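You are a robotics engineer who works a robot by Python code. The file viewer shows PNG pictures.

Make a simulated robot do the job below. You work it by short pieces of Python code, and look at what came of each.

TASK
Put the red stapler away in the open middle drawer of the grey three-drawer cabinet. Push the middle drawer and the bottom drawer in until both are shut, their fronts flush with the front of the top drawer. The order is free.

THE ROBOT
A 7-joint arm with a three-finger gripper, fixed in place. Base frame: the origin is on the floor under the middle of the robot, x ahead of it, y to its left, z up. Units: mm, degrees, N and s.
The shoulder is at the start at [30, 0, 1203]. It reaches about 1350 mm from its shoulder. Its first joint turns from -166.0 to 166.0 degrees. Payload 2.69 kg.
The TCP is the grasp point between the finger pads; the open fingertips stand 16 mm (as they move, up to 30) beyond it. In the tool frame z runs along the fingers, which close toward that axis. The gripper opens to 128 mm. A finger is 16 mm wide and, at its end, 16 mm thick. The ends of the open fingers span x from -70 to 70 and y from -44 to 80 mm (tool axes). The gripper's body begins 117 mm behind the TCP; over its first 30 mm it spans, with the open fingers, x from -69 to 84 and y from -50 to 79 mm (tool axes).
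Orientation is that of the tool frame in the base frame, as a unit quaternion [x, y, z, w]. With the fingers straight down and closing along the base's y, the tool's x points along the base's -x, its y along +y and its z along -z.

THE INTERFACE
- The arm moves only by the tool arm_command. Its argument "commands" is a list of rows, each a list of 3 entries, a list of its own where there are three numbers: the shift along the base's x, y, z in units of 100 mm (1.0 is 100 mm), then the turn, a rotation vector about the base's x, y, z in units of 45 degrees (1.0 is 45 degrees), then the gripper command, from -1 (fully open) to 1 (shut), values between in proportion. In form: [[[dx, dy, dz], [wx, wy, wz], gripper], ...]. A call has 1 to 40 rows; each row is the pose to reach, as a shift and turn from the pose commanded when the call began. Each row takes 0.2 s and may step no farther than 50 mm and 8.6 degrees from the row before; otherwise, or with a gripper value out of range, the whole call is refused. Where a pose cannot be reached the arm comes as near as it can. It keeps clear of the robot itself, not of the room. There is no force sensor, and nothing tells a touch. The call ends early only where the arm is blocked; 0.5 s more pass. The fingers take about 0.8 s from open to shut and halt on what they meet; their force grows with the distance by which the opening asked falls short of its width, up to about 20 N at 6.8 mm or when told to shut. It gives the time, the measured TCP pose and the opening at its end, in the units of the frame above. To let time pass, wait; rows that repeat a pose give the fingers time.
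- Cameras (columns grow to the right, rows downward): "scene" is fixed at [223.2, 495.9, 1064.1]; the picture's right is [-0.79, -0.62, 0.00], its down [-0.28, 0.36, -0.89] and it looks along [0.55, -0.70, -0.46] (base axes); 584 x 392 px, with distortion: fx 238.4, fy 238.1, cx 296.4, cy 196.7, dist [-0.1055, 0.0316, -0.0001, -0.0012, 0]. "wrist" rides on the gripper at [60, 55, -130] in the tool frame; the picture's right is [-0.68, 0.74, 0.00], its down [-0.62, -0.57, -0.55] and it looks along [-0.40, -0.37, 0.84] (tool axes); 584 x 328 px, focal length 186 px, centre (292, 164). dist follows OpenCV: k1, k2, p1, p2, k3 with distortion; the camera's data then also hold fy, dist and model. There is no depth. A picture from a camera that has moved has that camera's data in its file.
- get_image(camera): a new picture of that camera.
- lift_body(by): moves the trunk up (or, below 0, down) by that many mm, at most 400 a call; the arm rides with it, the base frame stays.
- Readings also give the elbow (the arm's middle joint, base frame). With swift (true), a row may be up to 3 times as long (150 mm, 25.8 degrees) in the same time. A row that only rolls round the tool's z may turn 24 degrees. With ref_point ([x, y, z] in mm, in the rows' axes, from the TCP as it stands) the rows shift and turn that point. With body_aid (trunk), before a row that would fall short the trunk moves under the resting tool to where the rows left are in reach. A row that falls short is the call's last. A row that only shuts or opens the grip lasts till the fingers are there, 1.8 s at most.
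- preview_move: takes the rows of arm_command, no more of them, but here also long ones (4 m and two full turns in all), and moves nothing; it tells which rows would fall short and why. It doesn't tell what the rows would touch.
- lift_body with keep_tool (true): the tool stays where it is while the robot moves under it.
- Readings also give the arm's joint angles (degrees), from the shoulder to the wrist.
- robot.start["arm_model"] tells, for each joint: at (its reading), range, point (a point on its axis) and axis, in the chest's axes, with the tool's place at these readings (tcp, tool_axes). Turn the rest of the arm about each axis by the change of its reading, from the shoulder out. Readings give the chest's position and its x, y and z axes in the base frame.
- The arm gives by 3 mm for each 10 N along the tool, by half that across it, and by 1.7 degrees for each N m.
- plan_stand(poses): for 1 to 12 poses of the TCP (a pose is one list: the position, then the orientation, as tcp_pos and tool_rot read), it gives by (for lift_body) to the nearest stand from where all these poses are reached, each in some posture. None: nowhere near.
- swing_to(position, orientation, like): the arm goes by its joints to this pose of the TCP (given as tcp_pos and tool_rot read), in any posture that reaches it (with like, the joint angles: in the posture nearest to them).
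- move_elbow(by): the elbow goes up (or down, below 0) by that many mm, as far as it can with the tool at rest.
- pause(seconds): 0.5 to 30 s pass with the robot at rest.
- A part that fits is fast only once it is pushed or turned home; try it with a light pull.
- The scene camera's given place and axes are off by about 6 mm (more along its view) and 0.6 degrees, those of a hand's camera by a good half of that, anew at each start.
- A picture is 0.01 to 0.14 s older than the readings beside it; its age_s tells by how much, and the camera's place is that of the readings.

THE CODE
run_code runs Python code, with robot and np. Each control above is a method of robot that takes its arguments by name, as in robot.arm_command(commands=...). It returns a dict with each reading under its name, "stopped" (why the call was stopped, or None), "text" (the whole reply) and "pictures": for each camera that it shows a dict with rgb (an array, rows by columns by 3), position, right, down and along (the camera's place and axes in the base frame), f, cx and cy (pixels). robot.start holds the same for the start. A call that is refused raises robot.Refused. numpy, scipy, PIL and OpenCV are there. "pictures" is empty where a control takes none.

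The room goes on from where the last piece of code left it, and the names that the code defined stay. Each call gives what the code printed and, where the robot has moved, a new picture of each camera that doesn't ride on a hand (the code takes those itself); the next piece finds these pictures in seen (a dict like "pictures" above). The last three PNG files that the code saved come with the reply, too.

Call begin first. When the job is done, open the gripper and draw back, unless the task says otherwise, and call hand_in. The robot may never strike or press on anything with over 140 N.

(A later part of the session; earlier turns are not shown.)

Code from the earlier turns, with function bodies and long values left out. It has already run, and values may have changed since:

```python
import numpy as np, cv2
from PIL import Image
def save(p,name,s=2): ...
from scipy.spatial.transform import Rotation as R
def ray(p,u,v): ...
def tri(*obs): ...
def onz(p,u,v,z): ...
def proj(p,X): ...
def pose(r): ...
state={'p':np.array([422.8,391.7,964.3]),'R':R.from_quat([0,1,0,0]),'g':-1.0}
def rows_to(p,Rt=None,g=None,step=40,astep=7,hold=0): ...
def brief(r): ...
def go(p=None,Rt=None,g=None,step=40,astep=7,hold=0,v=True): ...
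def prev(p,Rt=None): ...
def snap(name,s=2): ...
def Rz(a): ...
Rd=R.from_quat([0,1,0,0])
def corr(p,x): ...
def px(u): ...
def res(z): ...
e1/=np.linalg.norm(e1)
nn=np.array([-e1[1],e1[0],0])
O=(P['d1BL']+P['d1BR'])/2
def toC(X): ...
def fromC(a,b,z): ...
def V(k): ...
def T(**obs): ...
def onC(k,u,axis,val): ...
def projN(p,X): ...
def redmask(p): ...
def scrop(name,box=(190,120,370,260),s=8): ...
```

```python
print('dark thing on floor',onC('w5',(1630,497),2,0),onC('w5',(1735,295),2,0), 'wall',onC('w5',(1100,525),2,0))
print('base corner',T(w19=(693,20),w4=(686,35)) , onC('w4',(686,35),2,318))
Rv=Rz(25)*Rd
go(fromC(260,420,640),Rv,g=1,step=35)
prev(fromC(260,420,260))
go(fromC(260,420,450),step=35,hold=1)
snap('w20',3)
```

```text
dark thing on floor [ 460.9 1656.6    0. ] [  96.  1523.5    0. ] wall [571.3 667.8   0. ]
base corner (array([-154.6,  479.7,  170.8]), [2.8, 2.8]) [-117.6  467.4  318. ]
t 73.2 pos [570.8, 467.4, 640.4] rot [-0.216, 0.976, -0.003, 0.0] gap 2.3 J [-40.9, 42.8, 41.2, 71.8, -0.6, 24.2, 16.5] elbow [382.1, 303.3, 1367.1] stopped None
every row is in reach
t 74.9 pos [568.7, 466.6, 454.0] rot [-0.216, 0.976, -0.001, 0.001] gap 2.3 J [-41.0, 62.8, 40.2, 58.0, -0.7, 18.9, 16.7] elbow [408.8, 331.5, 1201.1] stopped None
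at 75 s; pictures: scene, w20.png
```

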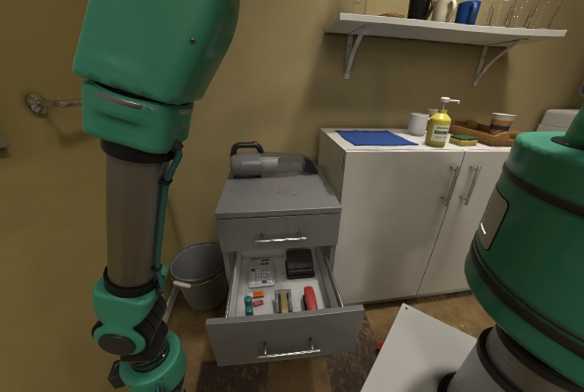

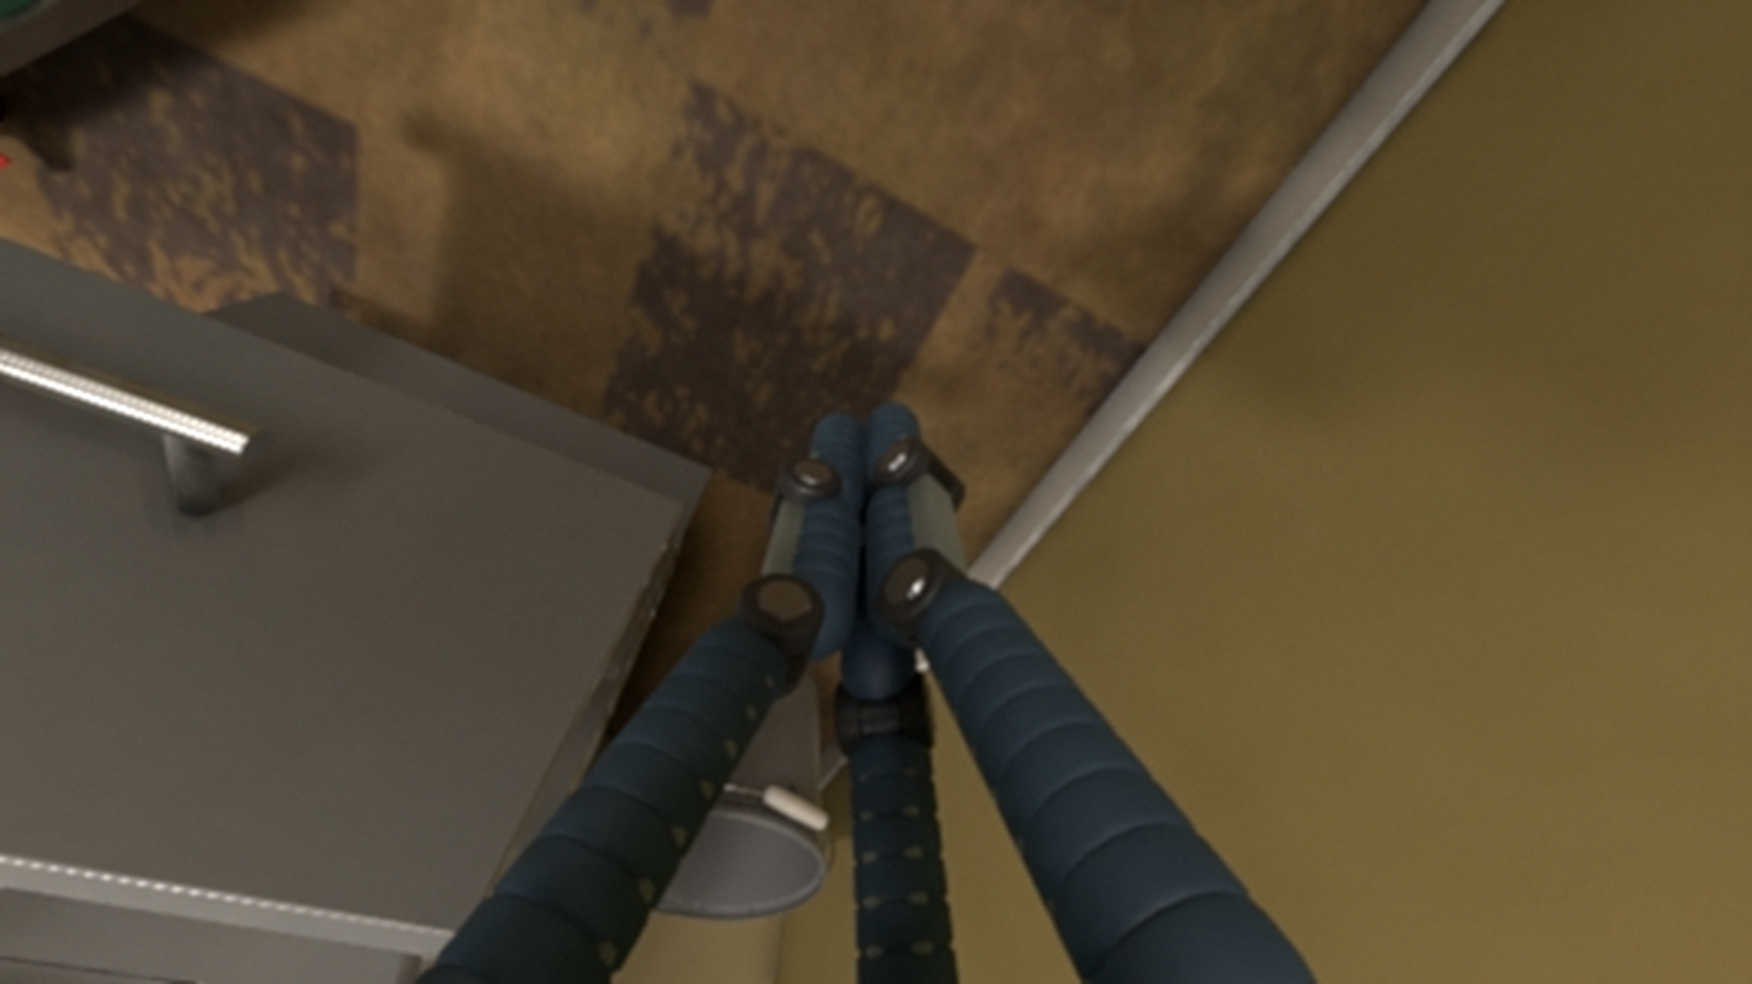

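```python
Rv=Rz(-35)*Rd
go(fromC(330,380,450),Rv,step=35)
prev(fromC(330,300,260))
go(fromC(330,300,260),step=30,hold=1)
snap('w21',3)
```

```text
t 77.8 pos [648.5, 490.3, 450.3] rot [0.3, 0.954, 0.002, 0.0] gap 2.3 J [-38.4, 70.3, 33.5, 49.3, 0.2, 26.8, 73.0] elbow [434.3, 319.5, 1164.1] stopped None
every row is in reach
t 79.9 pos [703.7, 430.7, 261.1] rot [0.3, 0.954, 0.002, 0.0] gap 2.3 J [-32.5, 101.7, 19.1, 26.0, 0.2, 33.0, 67.2] elbow [436.3, 260.4, 945.3] stopped None
at 80 s; pictures: scene, w21.png
```

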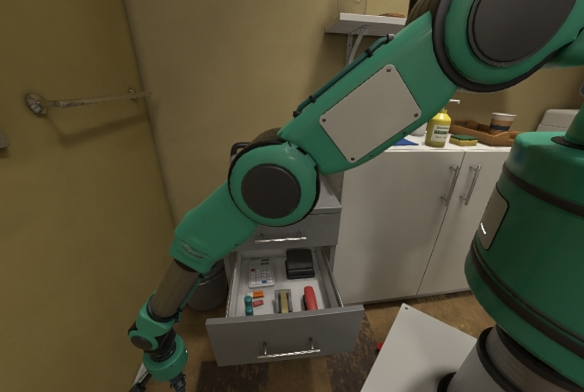

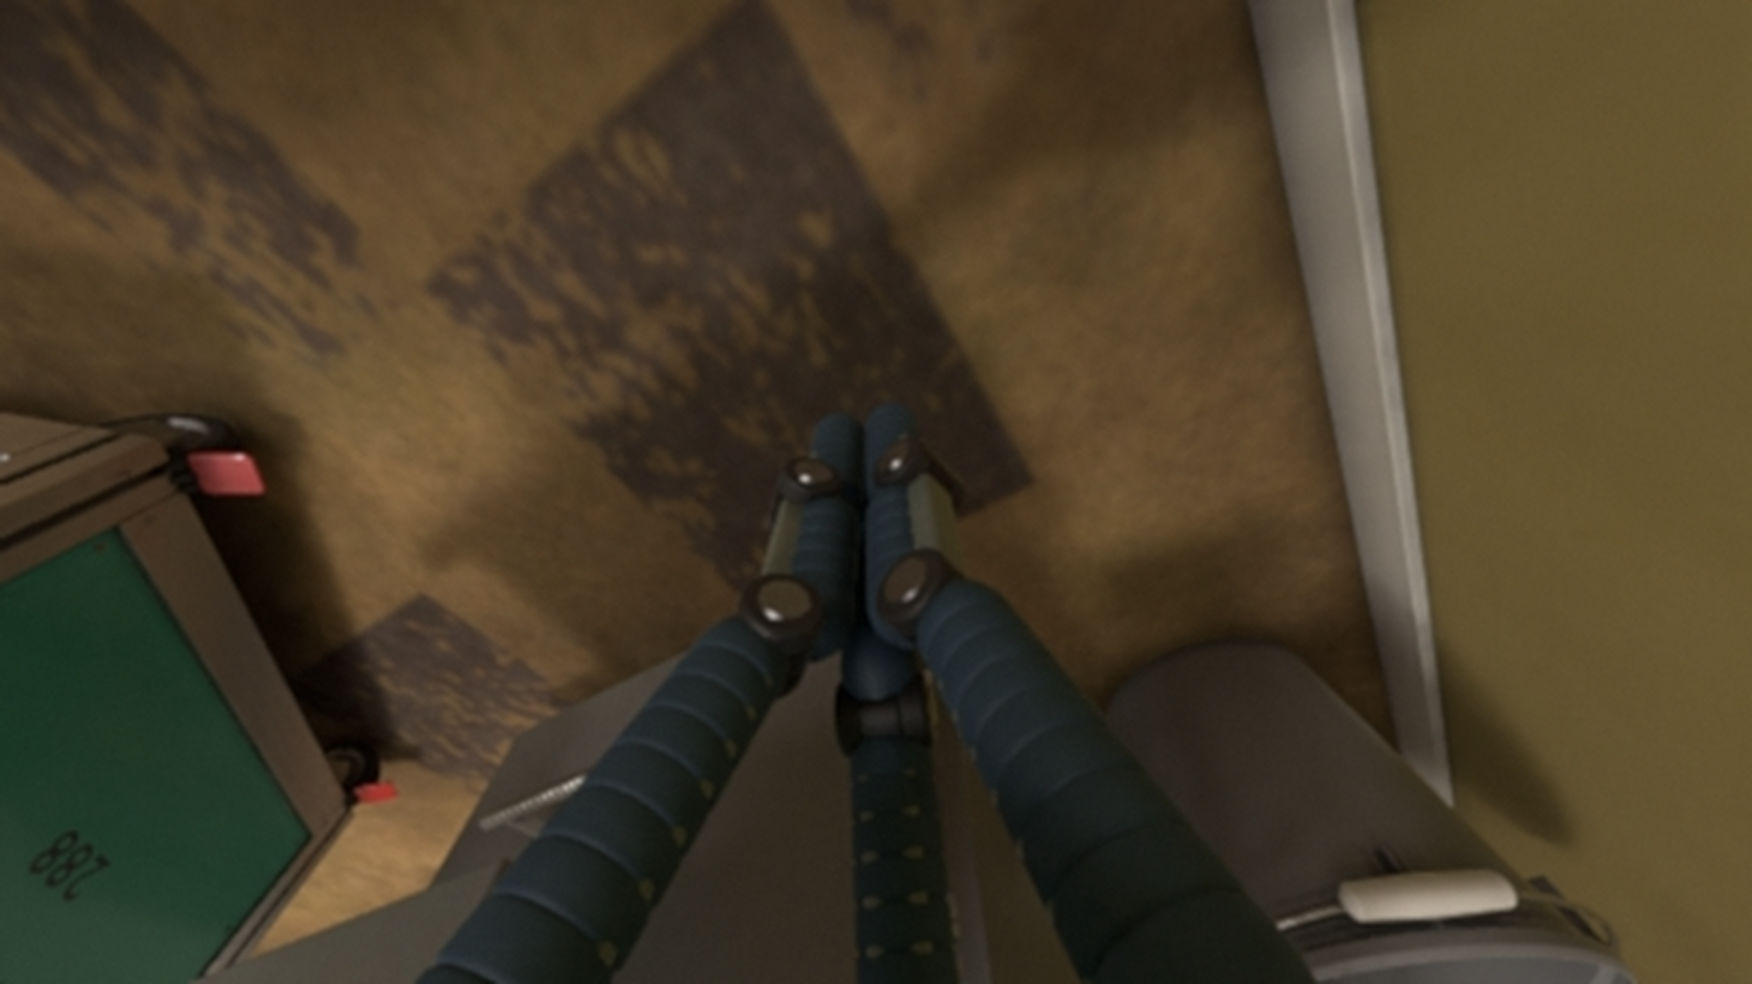

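```python
go(fromC(350,230,260),Rz(-65)*Rd,g=-1,step=25,hold=3)
w=snap('w22',3)
im=np.clip(255*(w['rgb']/255.)**0.6,0,255).astype('uint8');Image.fromarray(im).resize((1752,984),Image.LANCZOS).save('w22.png')
```

```text
t 81.5 pos [767.9, 398.7, 261.8] rot [0.538, 0.843, 0.001, 0.0] gap 127.5 J [-28.4, 112.9, 8.1, 17.5, 0.1, 41.4, 93.4] elbow [441.0, 221.7, 891.7] stopped None
at 82 s; pictures: scene, w22.png
```

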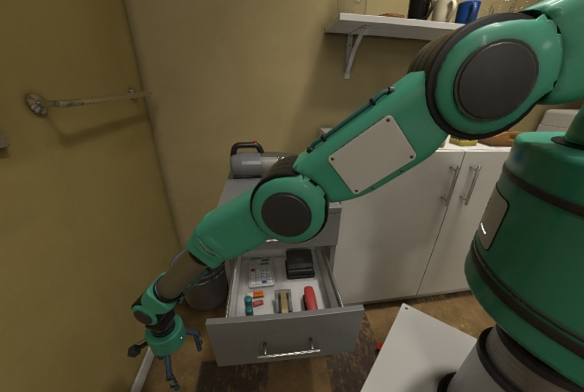

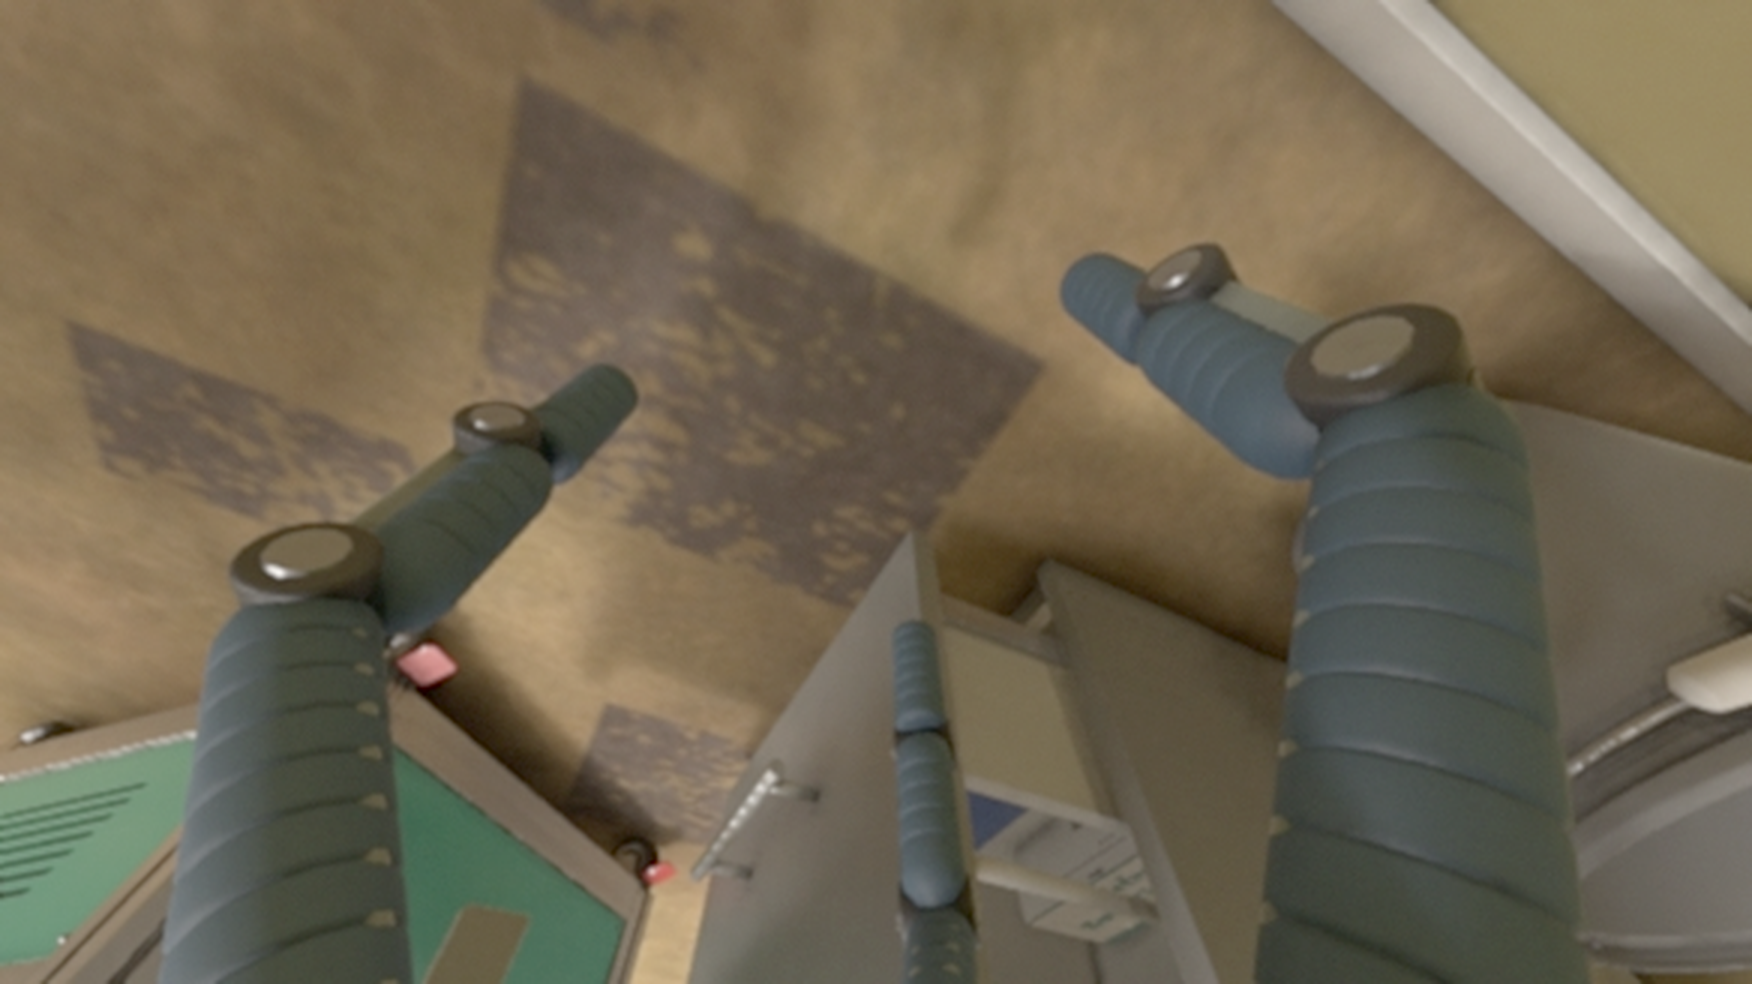

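```python
print('d3BL',T(w22=(912,532),w20=(712,468)),'d3BR',T(w20=(282,292),w21=(514,738)),'h3R',T(w22=(695,875),w21=(482,825)))
print('carcass corner',onC('w22',(1045,560),0,208))
Rt=R.from_rotvec(nn*np.radians(20))*Rz(-75)*Rd
print(toC(O+Rt.apply([0,0,100])))
prev(fromC(340,200,290),Rt)
```

```text
d3BL (array([208.9, 123.8,  52.2]), [3.1, 3.1]) d3BR (array([-191.4,  130.1,   59.5]), [1.8, 1.8]) h3R (array([-83.1, 161.7, 184.8]), [0.1, 0.1])
carcass corner [208.  -16.5  11.3]
[-3.42020143e+01 -3.41354387e-15 -9.39692621e+01]
would fall short: row 1, 2, 3, 4 (row 1: joint 2 at its end (1 is at the shoulder); short by 4.0 mm and 2.0 degrees; the last pose is in reach with the trunk moved by -100.0 mm; with body_aid the robot looks for a place from which the rows are in reach)
at 82 s; pictures: scene
```

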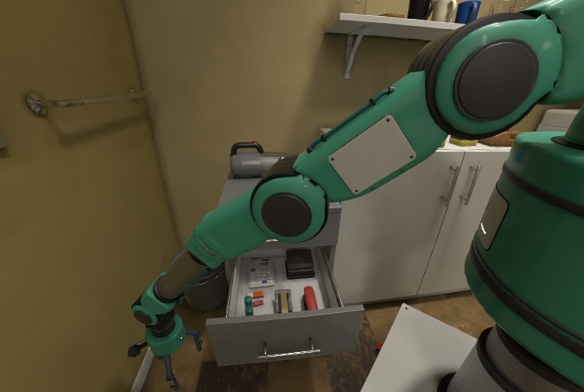

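```python
go(fromC(350,220,360),step=25,hold=1)
w=snap('w23',3)
im=np.clip(255*(w['rgb']/255.)**0.6,0,255).astype('uint8');Image.fromarray(im).resize((1752,984),Image.LANCZOS).save('w23.png')
go(fromC(340,300,480),step=35)
go(fromC(250,380,640),Rz(20)*Rd,g=1,step=35)
def Rpush(t): return R.from_rotvec(e1*np.radians(-t))*Rz(45.27)*Rd
print([toC(O+Rpush(45).apply(v)).round(2) for v in np.eye(3)])
prev(fromC(0,350,600),Rpush(30))
```

```text
t 83.0 pos [774.9, 391.3, 359.3] rot [0.537, 0.843, 0.001, 0.001] gap 127.5 J [-27.8, 90.2, 21.8, 33.4, 0.1, 34.5, 92.8] elbow [485.1, 238.4, 1033.6] stopped None
t 84.5 pos [709.9, 441.6, 480.7] rot [0.537, 0.844, 0.002, 0.002] gap 127.5 J [-33.1, 70.4, 31.5, 48.8, -0.2, 29.1, 98.2] elbow [467.7, 281.5, 1180.7] stopped None
t 87.5 pos [590.7, 433.4, 640.7] rot [-0.172, 0.985, 0.0, 0.002] gap 2.2 J [-37.7, 43.4, 40.8, 73.0, -0.3, 22.6, 18.1] elbow [400.1, 284.9, 1369.6] stopped None
[array([-1.,  0., -0.]), array([ 0.  ,  0.71, -0.71]), array([-0.  , -0.71, -0.71])]
every row is in reach
at 87 s; pictures: scene, w23.png
```

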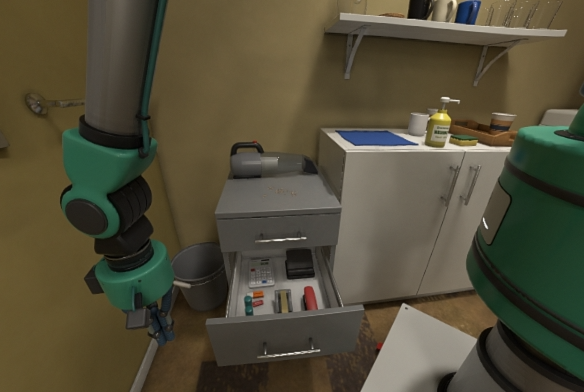

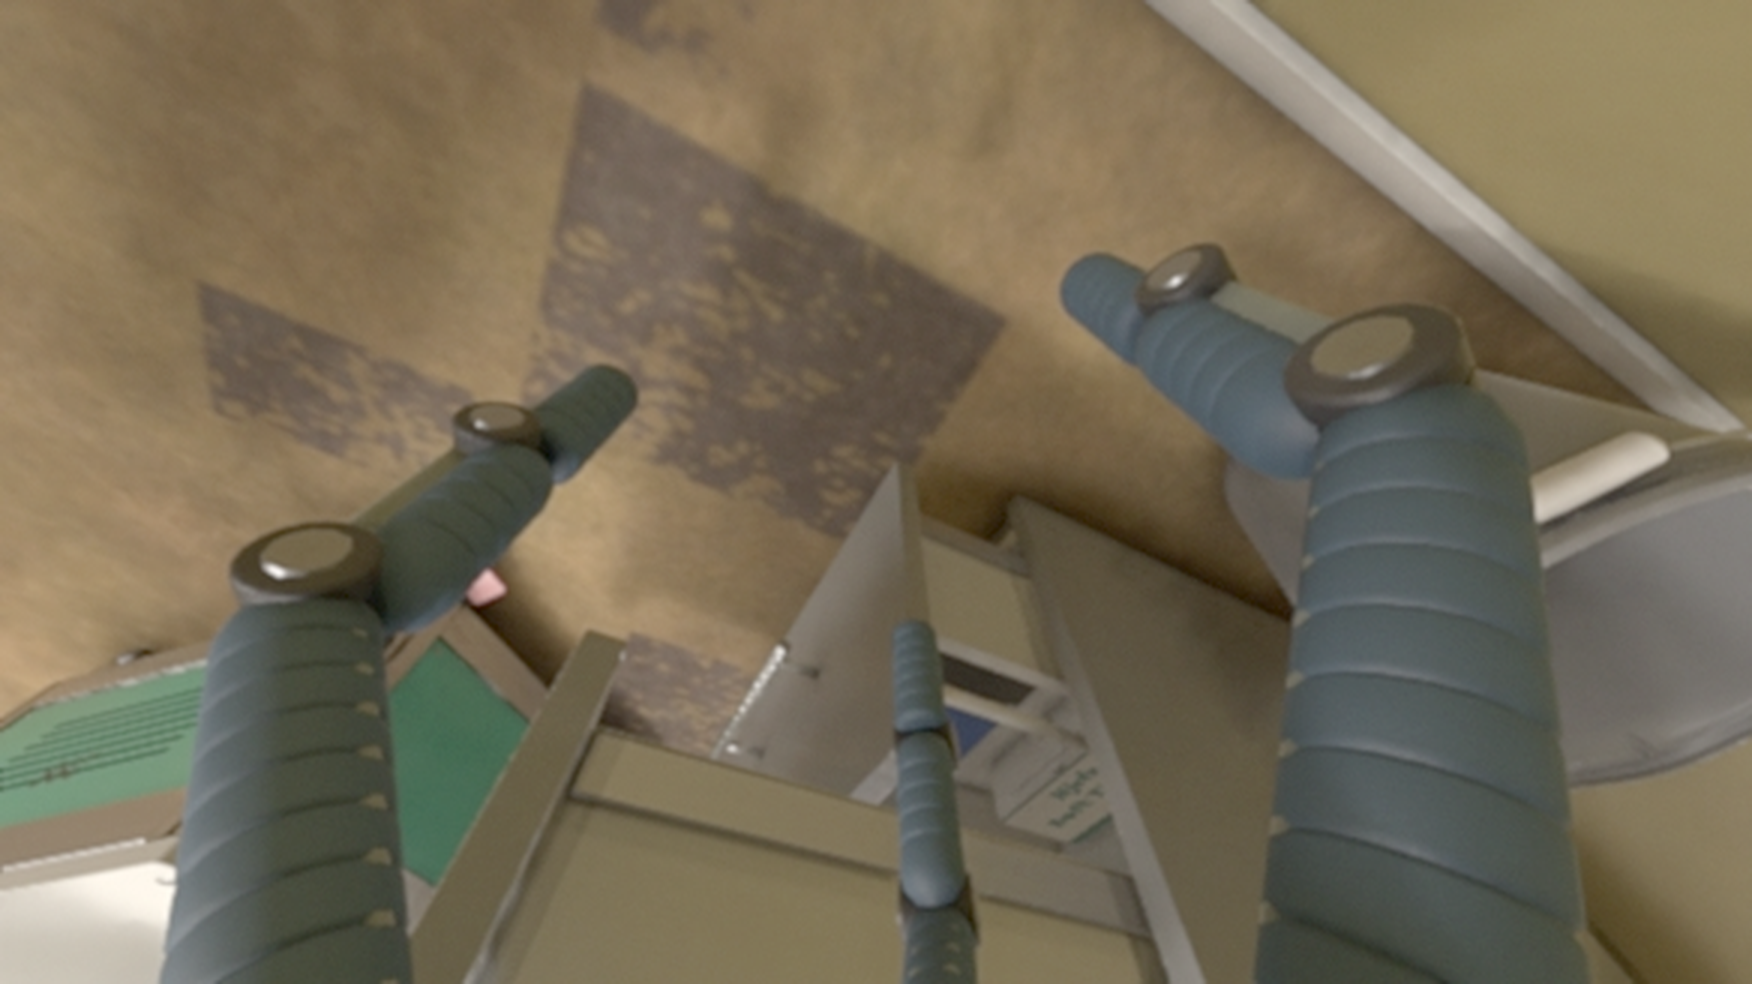

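```python
R45=Rpush(45)
go(fromC(100,330,640),Rz(45.27)*Rd,step=35)
prev(fromC(0,330,600),R45)
go(fromC(0,330,600),R45,step=25,astep=4)
prev(fromC(0,330,485))
r=go(fromC(0,330,485),step=20,hold=1);print(toC(r['tcp_pos']))
snap('w24',2); _=scrop('c1',box=(150,150,400,392),s=4)
prev(fromC(0,20,485))
```

```text
t 88.9 pos [523.6, 291.4, 639.8] rot [-0.385, 0.923, 0.0, 0.0] gap 2.2 J [-30.6, 33.6, 48.6, 86.8, 0.6, 11.0, -15.4] elbow [400.3, 217.7, 1412.7] stopped None
every row is in reach
t 91.8 pos [449.5, 219.8, 601.0] rot [-0.354, 0.854, -0.352, 0.148] gap 2.2 J [-52.0, 23.7, 86.5, 63.4, -77.0, 46.0, 81.4] elbow [248.2, 278.8, 1301.6] stopped None
every row is in reach
t 93.4 pos [450.2, 220.1, 484.4] rot [-0.354, 0.854, -0.351, 0.147] gap 2.2 J [-52.0, 42.6, 82.5, 52.3, -80.6, 45.2, 86.5] elbow [268.1, 303.2, 1190.7] stopped None
[  1.16081244 328.82147059 484.4       ]
every row is in reach
at 93 s; pictures: scene, w24.png, c1.png
```

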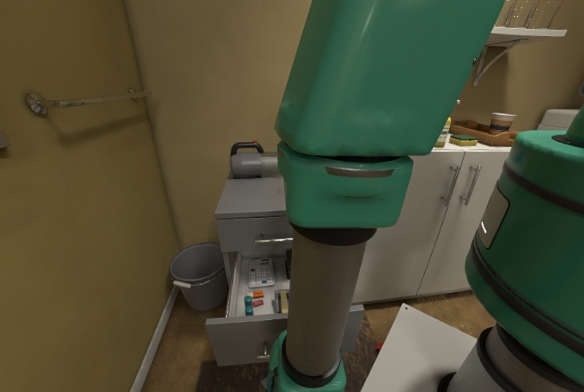

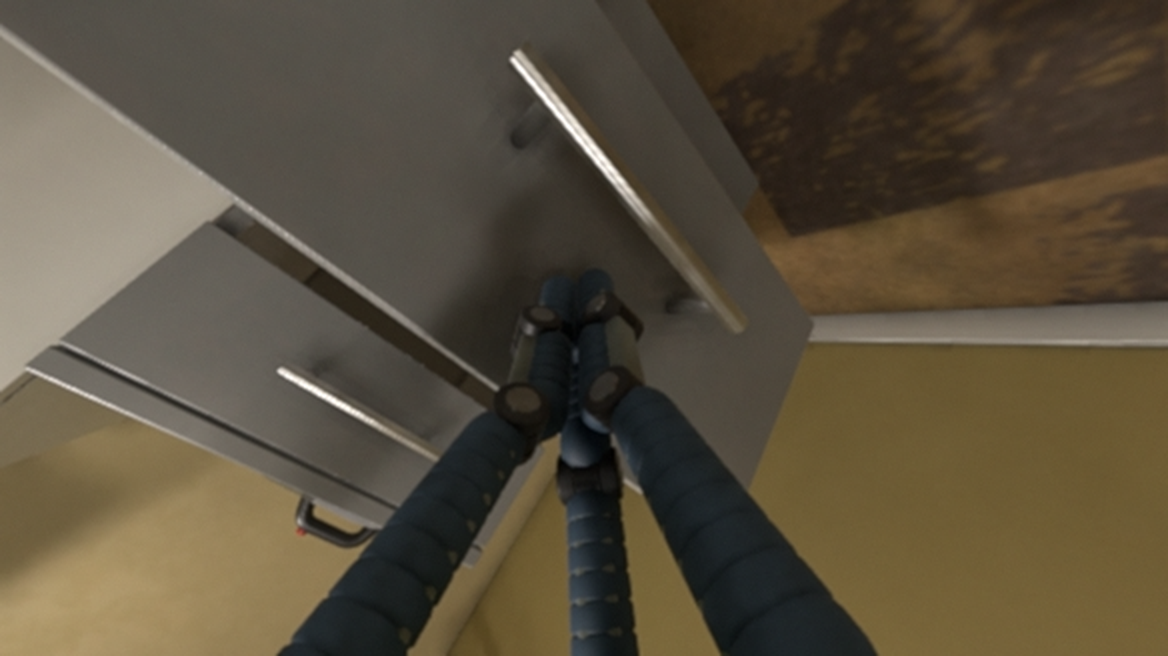

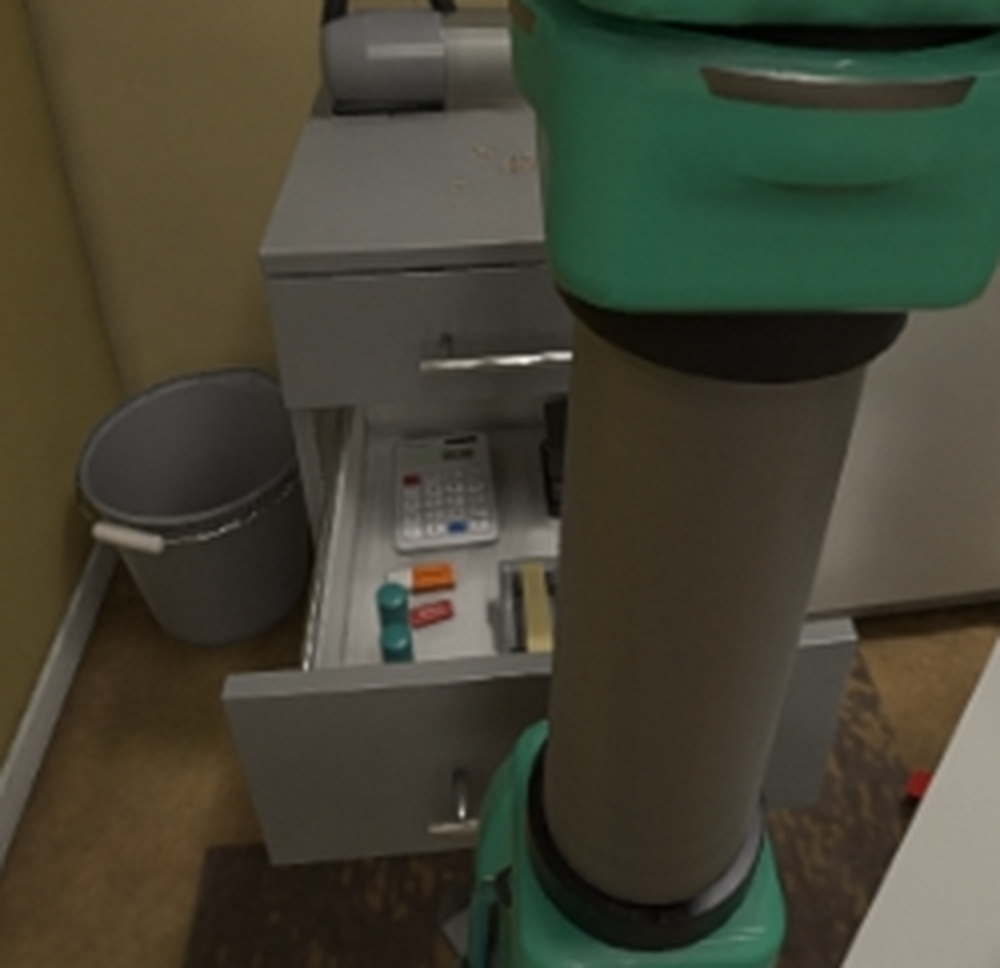

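```python
r=go(fromC(0,270,485),step=3,hold=1);print(toC(r['tcp_pos']))
snap('w25',2); _=scrop('c1',box=(150,150,400,392),s=4)
```

```text
t 97.7 pos [491.4, 177.4, 486.0] rot [-0.354, 0.854, -0.352, 0.146] gap 2.2 J [-44.7, 41.7, 83.9, 51.5, -87.6, 44.9, 86.0] elbow [303.3, 266.0, 1193.1] stopped None
[-1.83710857e-01  2.69500966e+02  4.86000000e+02]
at 98 s; pictures: scene, w25.png, c1.png
```

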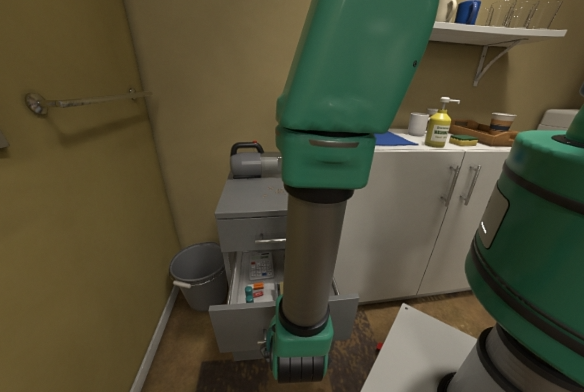

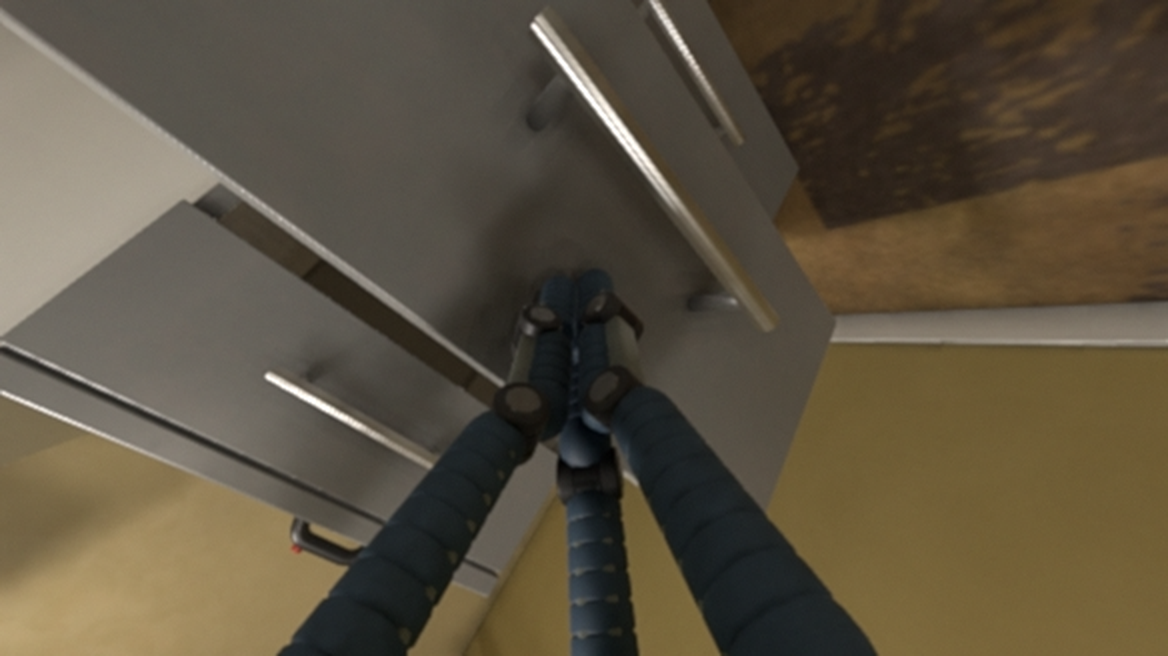

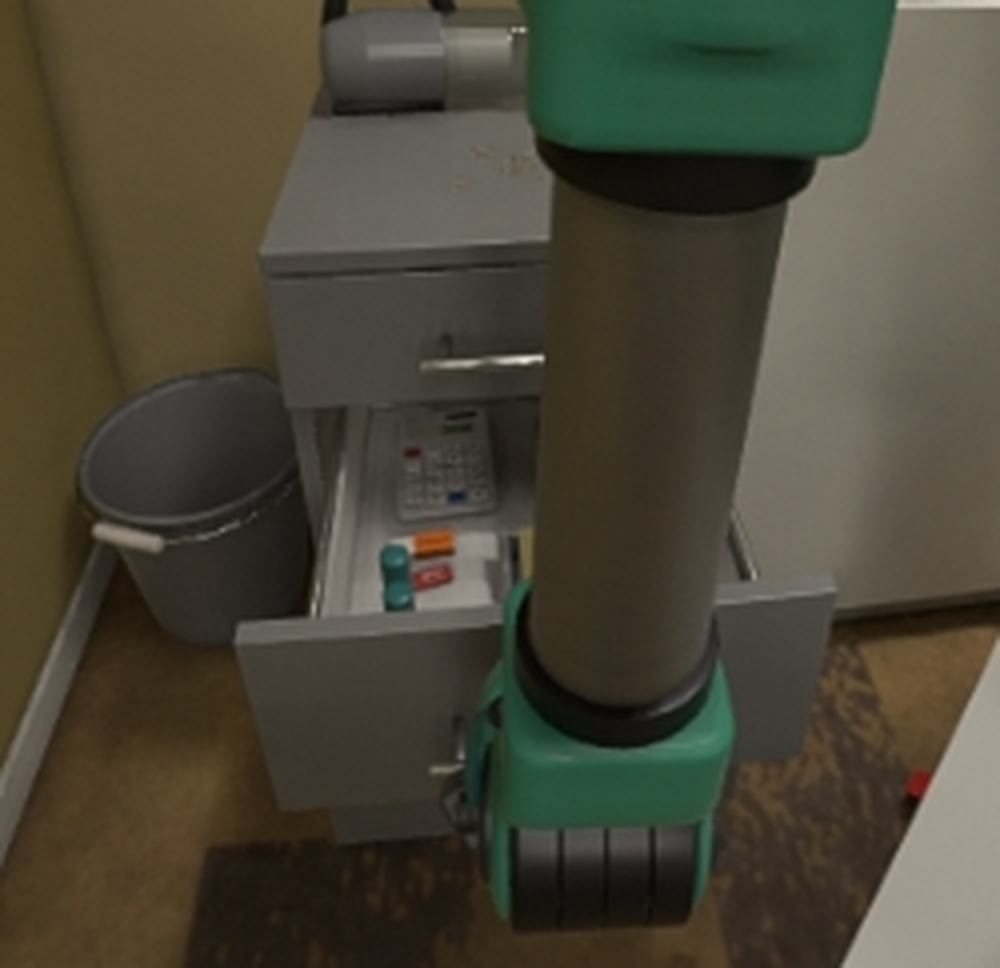

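```python
print(onC('w24',(520*1.5,55*1.5),0,-84),onC('w25',(540*1.5,19*1.5),0,-84))
print(onC('w24',(814*1.5,322*1.5),0,208),onC('w25',(835*1.5,318*1.5),0,208))
r=go(fromC(0,170,485),step=5);
r=go(fromC(0,70,485),step=5,hold=1);print(toC(r['tcp_pos']))
snap('w26',3); _=scrop('c1',box=(150,150,400,392),s=4)
```

```text
[-84.  308.9 404.7] [-84.  275.8 413. ]
[208.  287.2 318. ] [208.  242.6 315.3]
t 102.3 pos [562.4, 106.1, 487.2] rot [-0.353, 0.855, -0.351, 0.146] gap 2.2 J [-32.0, 41.4, 84.9, 49.1, -98.5, 43.9, 83.7] elbow [348.1, 200.0, 1189.0] stopped None
t 106.6 pos [634.2, 37.0, 485.2] rot [-0.353, 0.855, -0.351, 0.146] gap 2.2 J [-20.8, 43.1, 83.5, 45.7, -106.6, 42.0, 79.6] elbow [388.3, 135.9, 1180.9] stopped None
[  0.55512009  69.24249776 485.2       ]
at 107 s; pictures: scene, w26.png, c1.png
```

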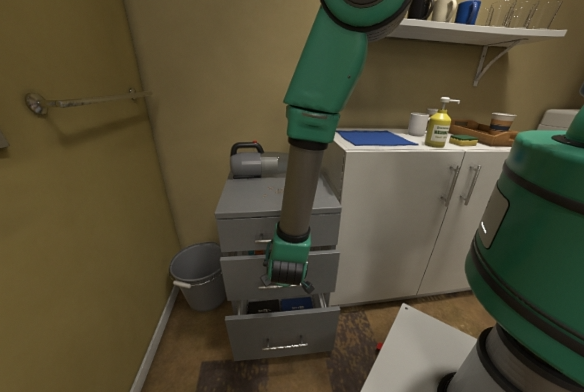

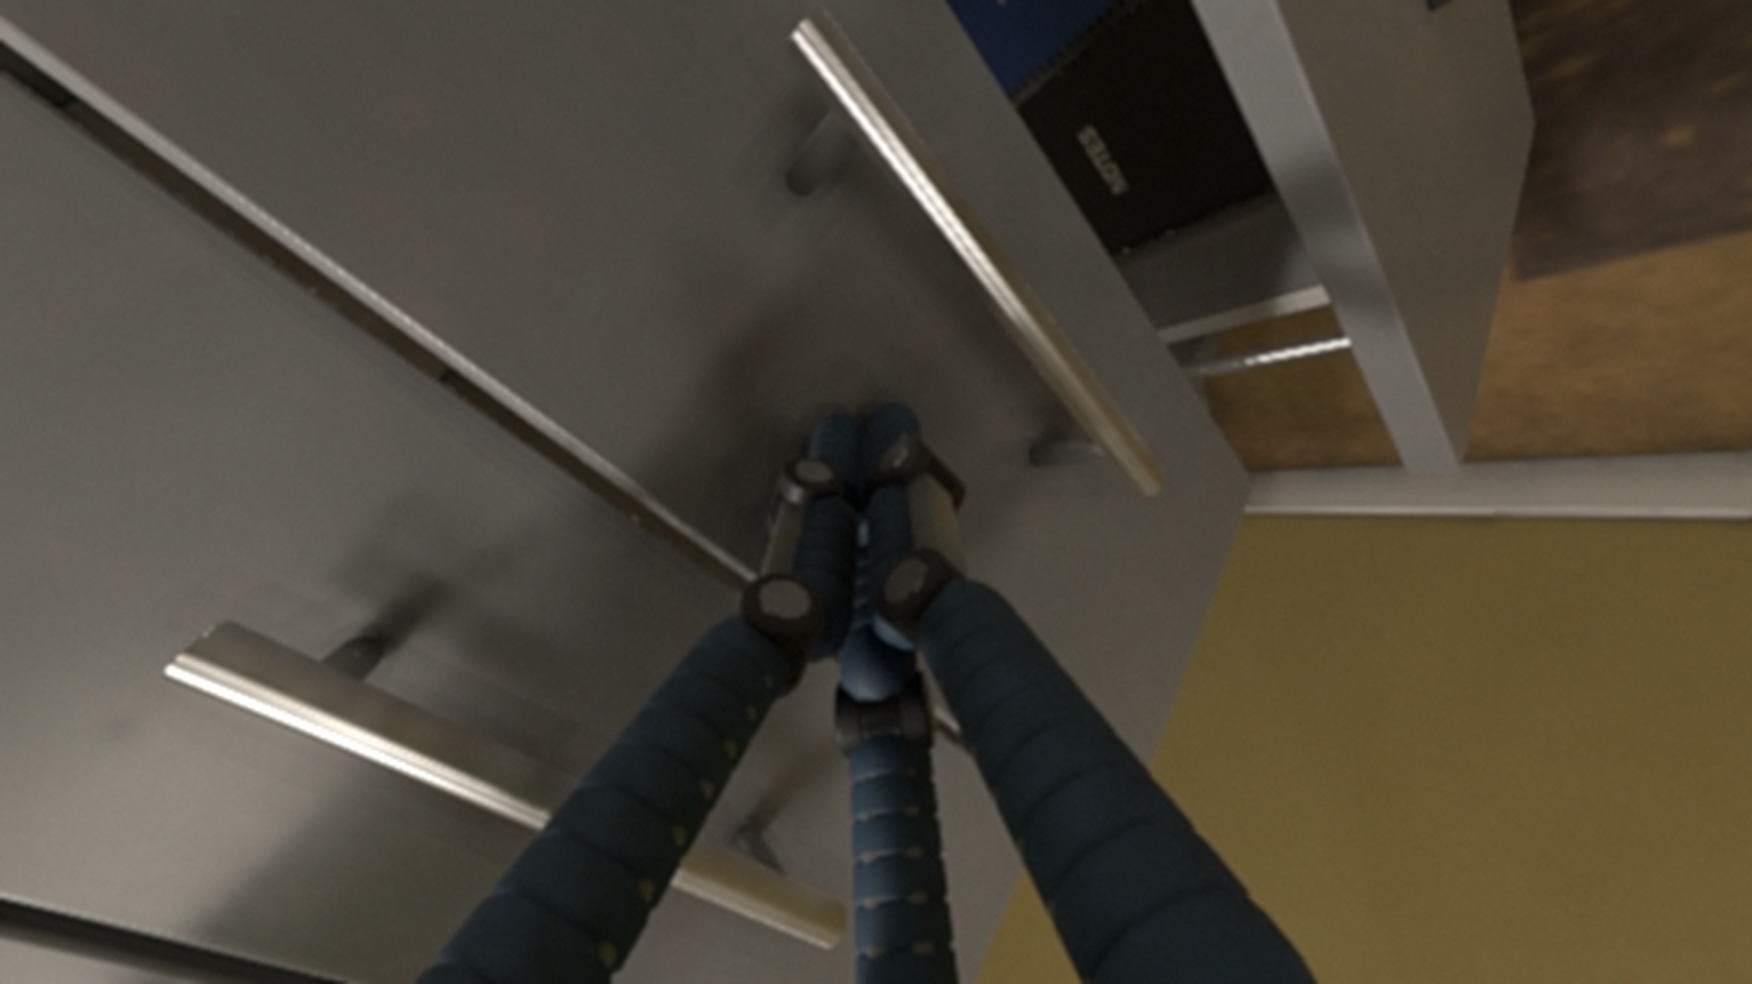

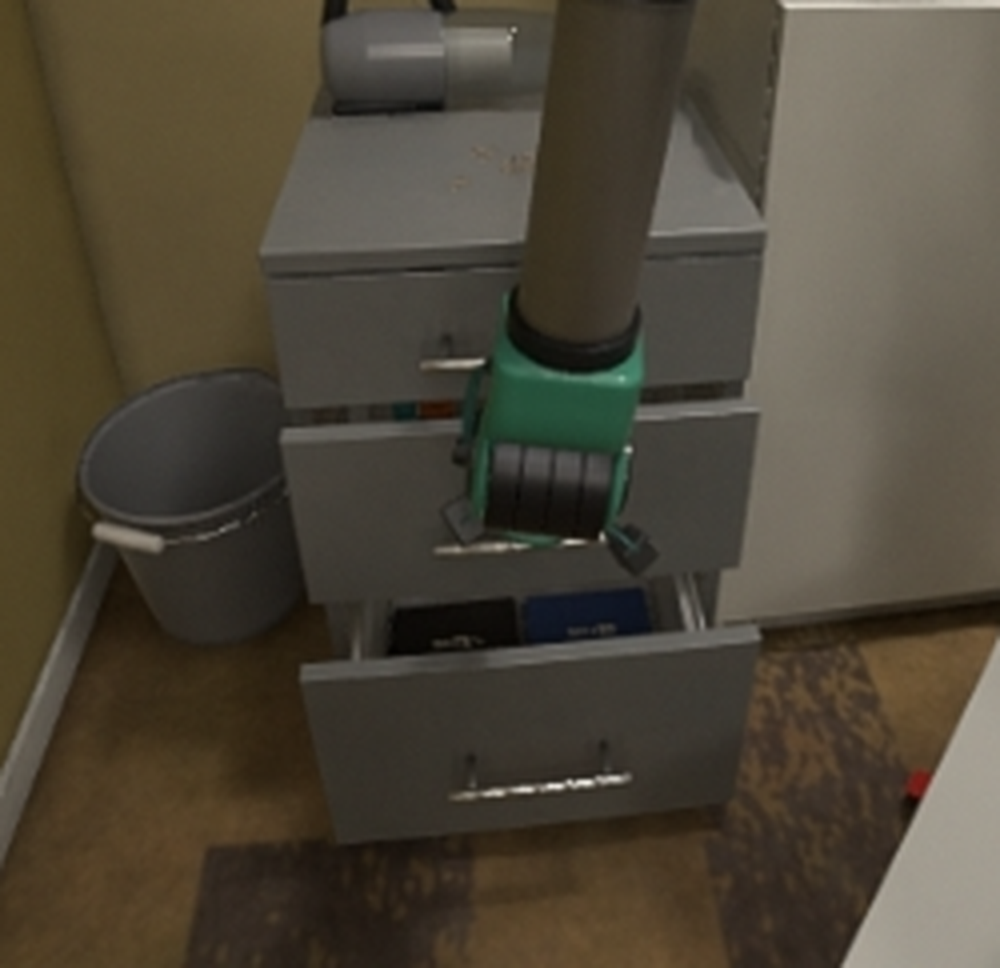

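```python
def pushto(b,z,step=2,Rt=None,a=0):
    r=go(fromC(a,b,z),step=step,hold=2,v=False);c=toC(r['tcp_pos'])
    dr=(R.from_quat(r['tool_rot'])*state['R'].inv()).as_rotvec(degrees=True)
    print('cmd',b,'meas',c.round(1),'lag',round(c[1]-b,1),'tilt',round(dr@e1,2),'gap',r['finger_gap'],r['stopped']); return c[1]-b
for b in (36,30,26,23,20,17):
    lag=pushto(b,485)
    if lag>3: break
snap('w27',3); _=scrop('c1',box=(150,150,400,392),s=4)
```

```text
cmd 36 meas [  0.9  33.3 486.7] lag -2.7 tilt 0.29 gap 2.2 None
cmd 30 meas [  2.   32.3 484.9] lag 2.3 tilt 0.34 gap 2.2 None
!!! err 6.3909116234098375 clock: 112.6
tcp_pos: [661.5, 11.8, 485.1]
tool_rot: [-0.357, 0.854, -0.35, 0.147]
finger_gap: 2.2
joint angles: [-16.7, 44.0, 82.4, 44.2, -109.6, 40.6, 77.5]
elbow: [400.9, 109.9, 1180.2]
joints allow a turn about the tool's z of: [100.0, -270.0]
trunk travel left (down, up): [-132.0, 218.0]
chest position: [-0.5, 1.3, 1181.9]
chest axes: [[1.0, -0.0002, 0.0], [0.0002, 1.0, -0.0004], [0.0, 0.0004, 1.0]]
cmd 26 meas [  1.9  32.1 485.1] lag 6.1 tilt 0.4 gap 2.2 None
at 113 s; pictures: scene, w27.png, c1.png
```

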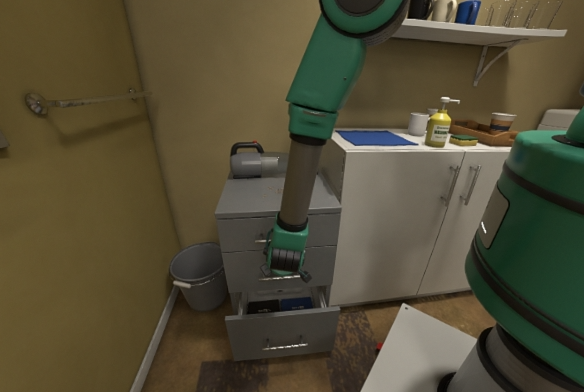

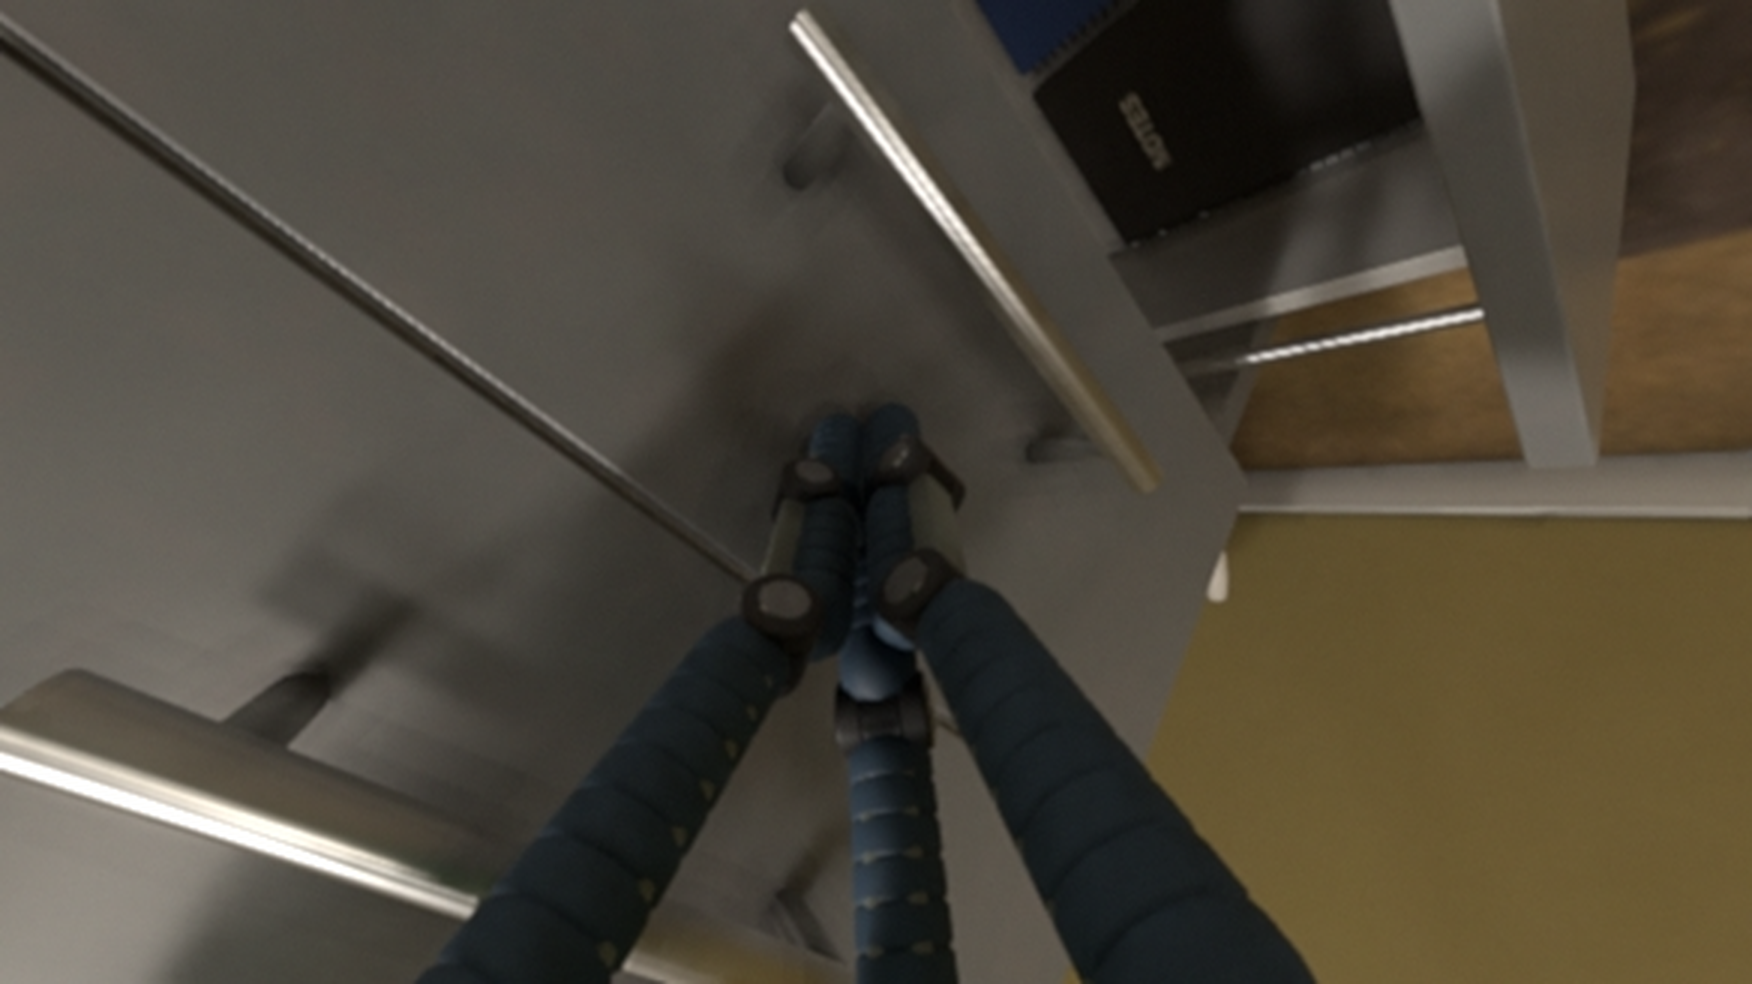

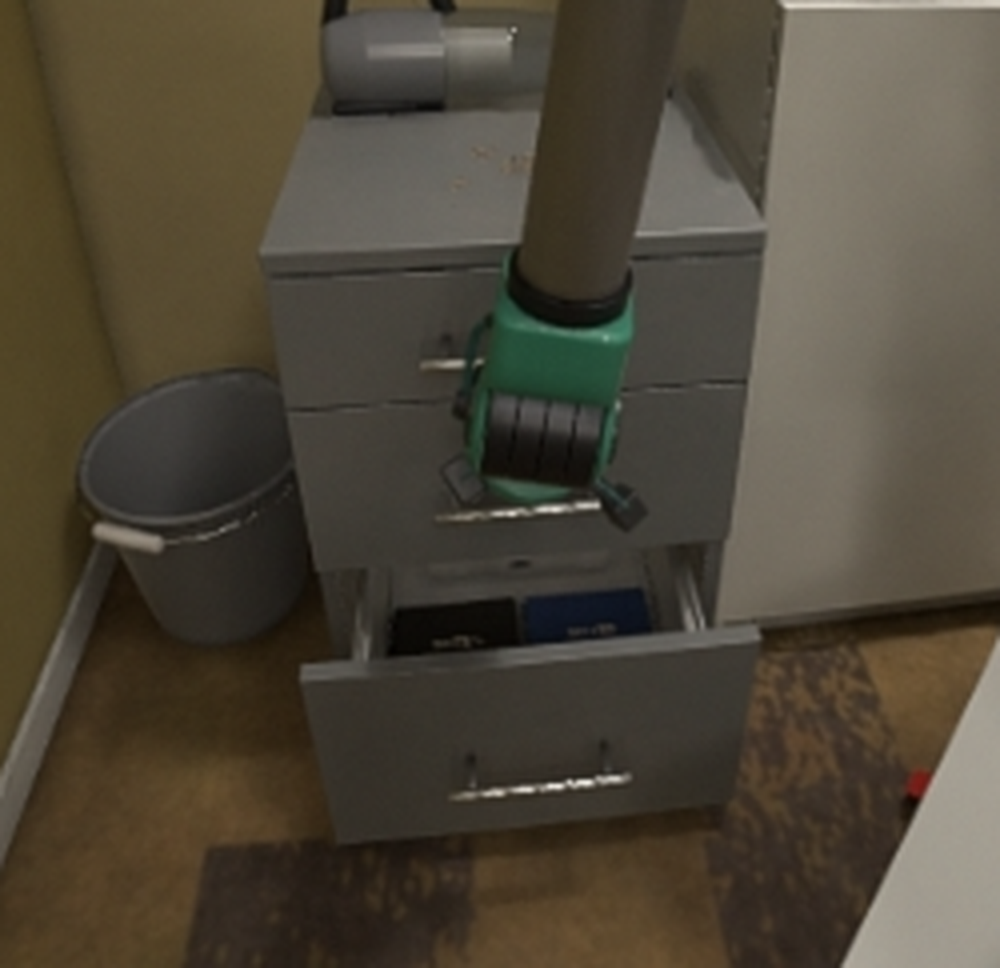

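```python
go(fromC(0,60,485),step=6)
go(fromC(0,210,485),step=25,hold=1)
snap('w28',3)
prev(fromC(0,210,262))
```

```text
t 114.2 pos [640.9, 29.9, 486.0] rot [-0.355, 0.853, -0.354, 0.148] gap 2.2 J [-20.0, 43.4, 83.3, 45.1, -107.3, 42.1, 79.0] elbow [390.0, 130.5, 1182.4] stopped None
t 116.0 pos [535.4, 136.1, 487.0] rot [-0.355, 0.852, -0.354, 0.147] gap 2.2 J [-37.0, 41.3, 85.2, 49.5, -94.2, 44.6, 84.4] elbow [330.0, 227.6, 1188.2] stopped None
every row is in reach
at 116 s; pictures: scene, w28.png
```

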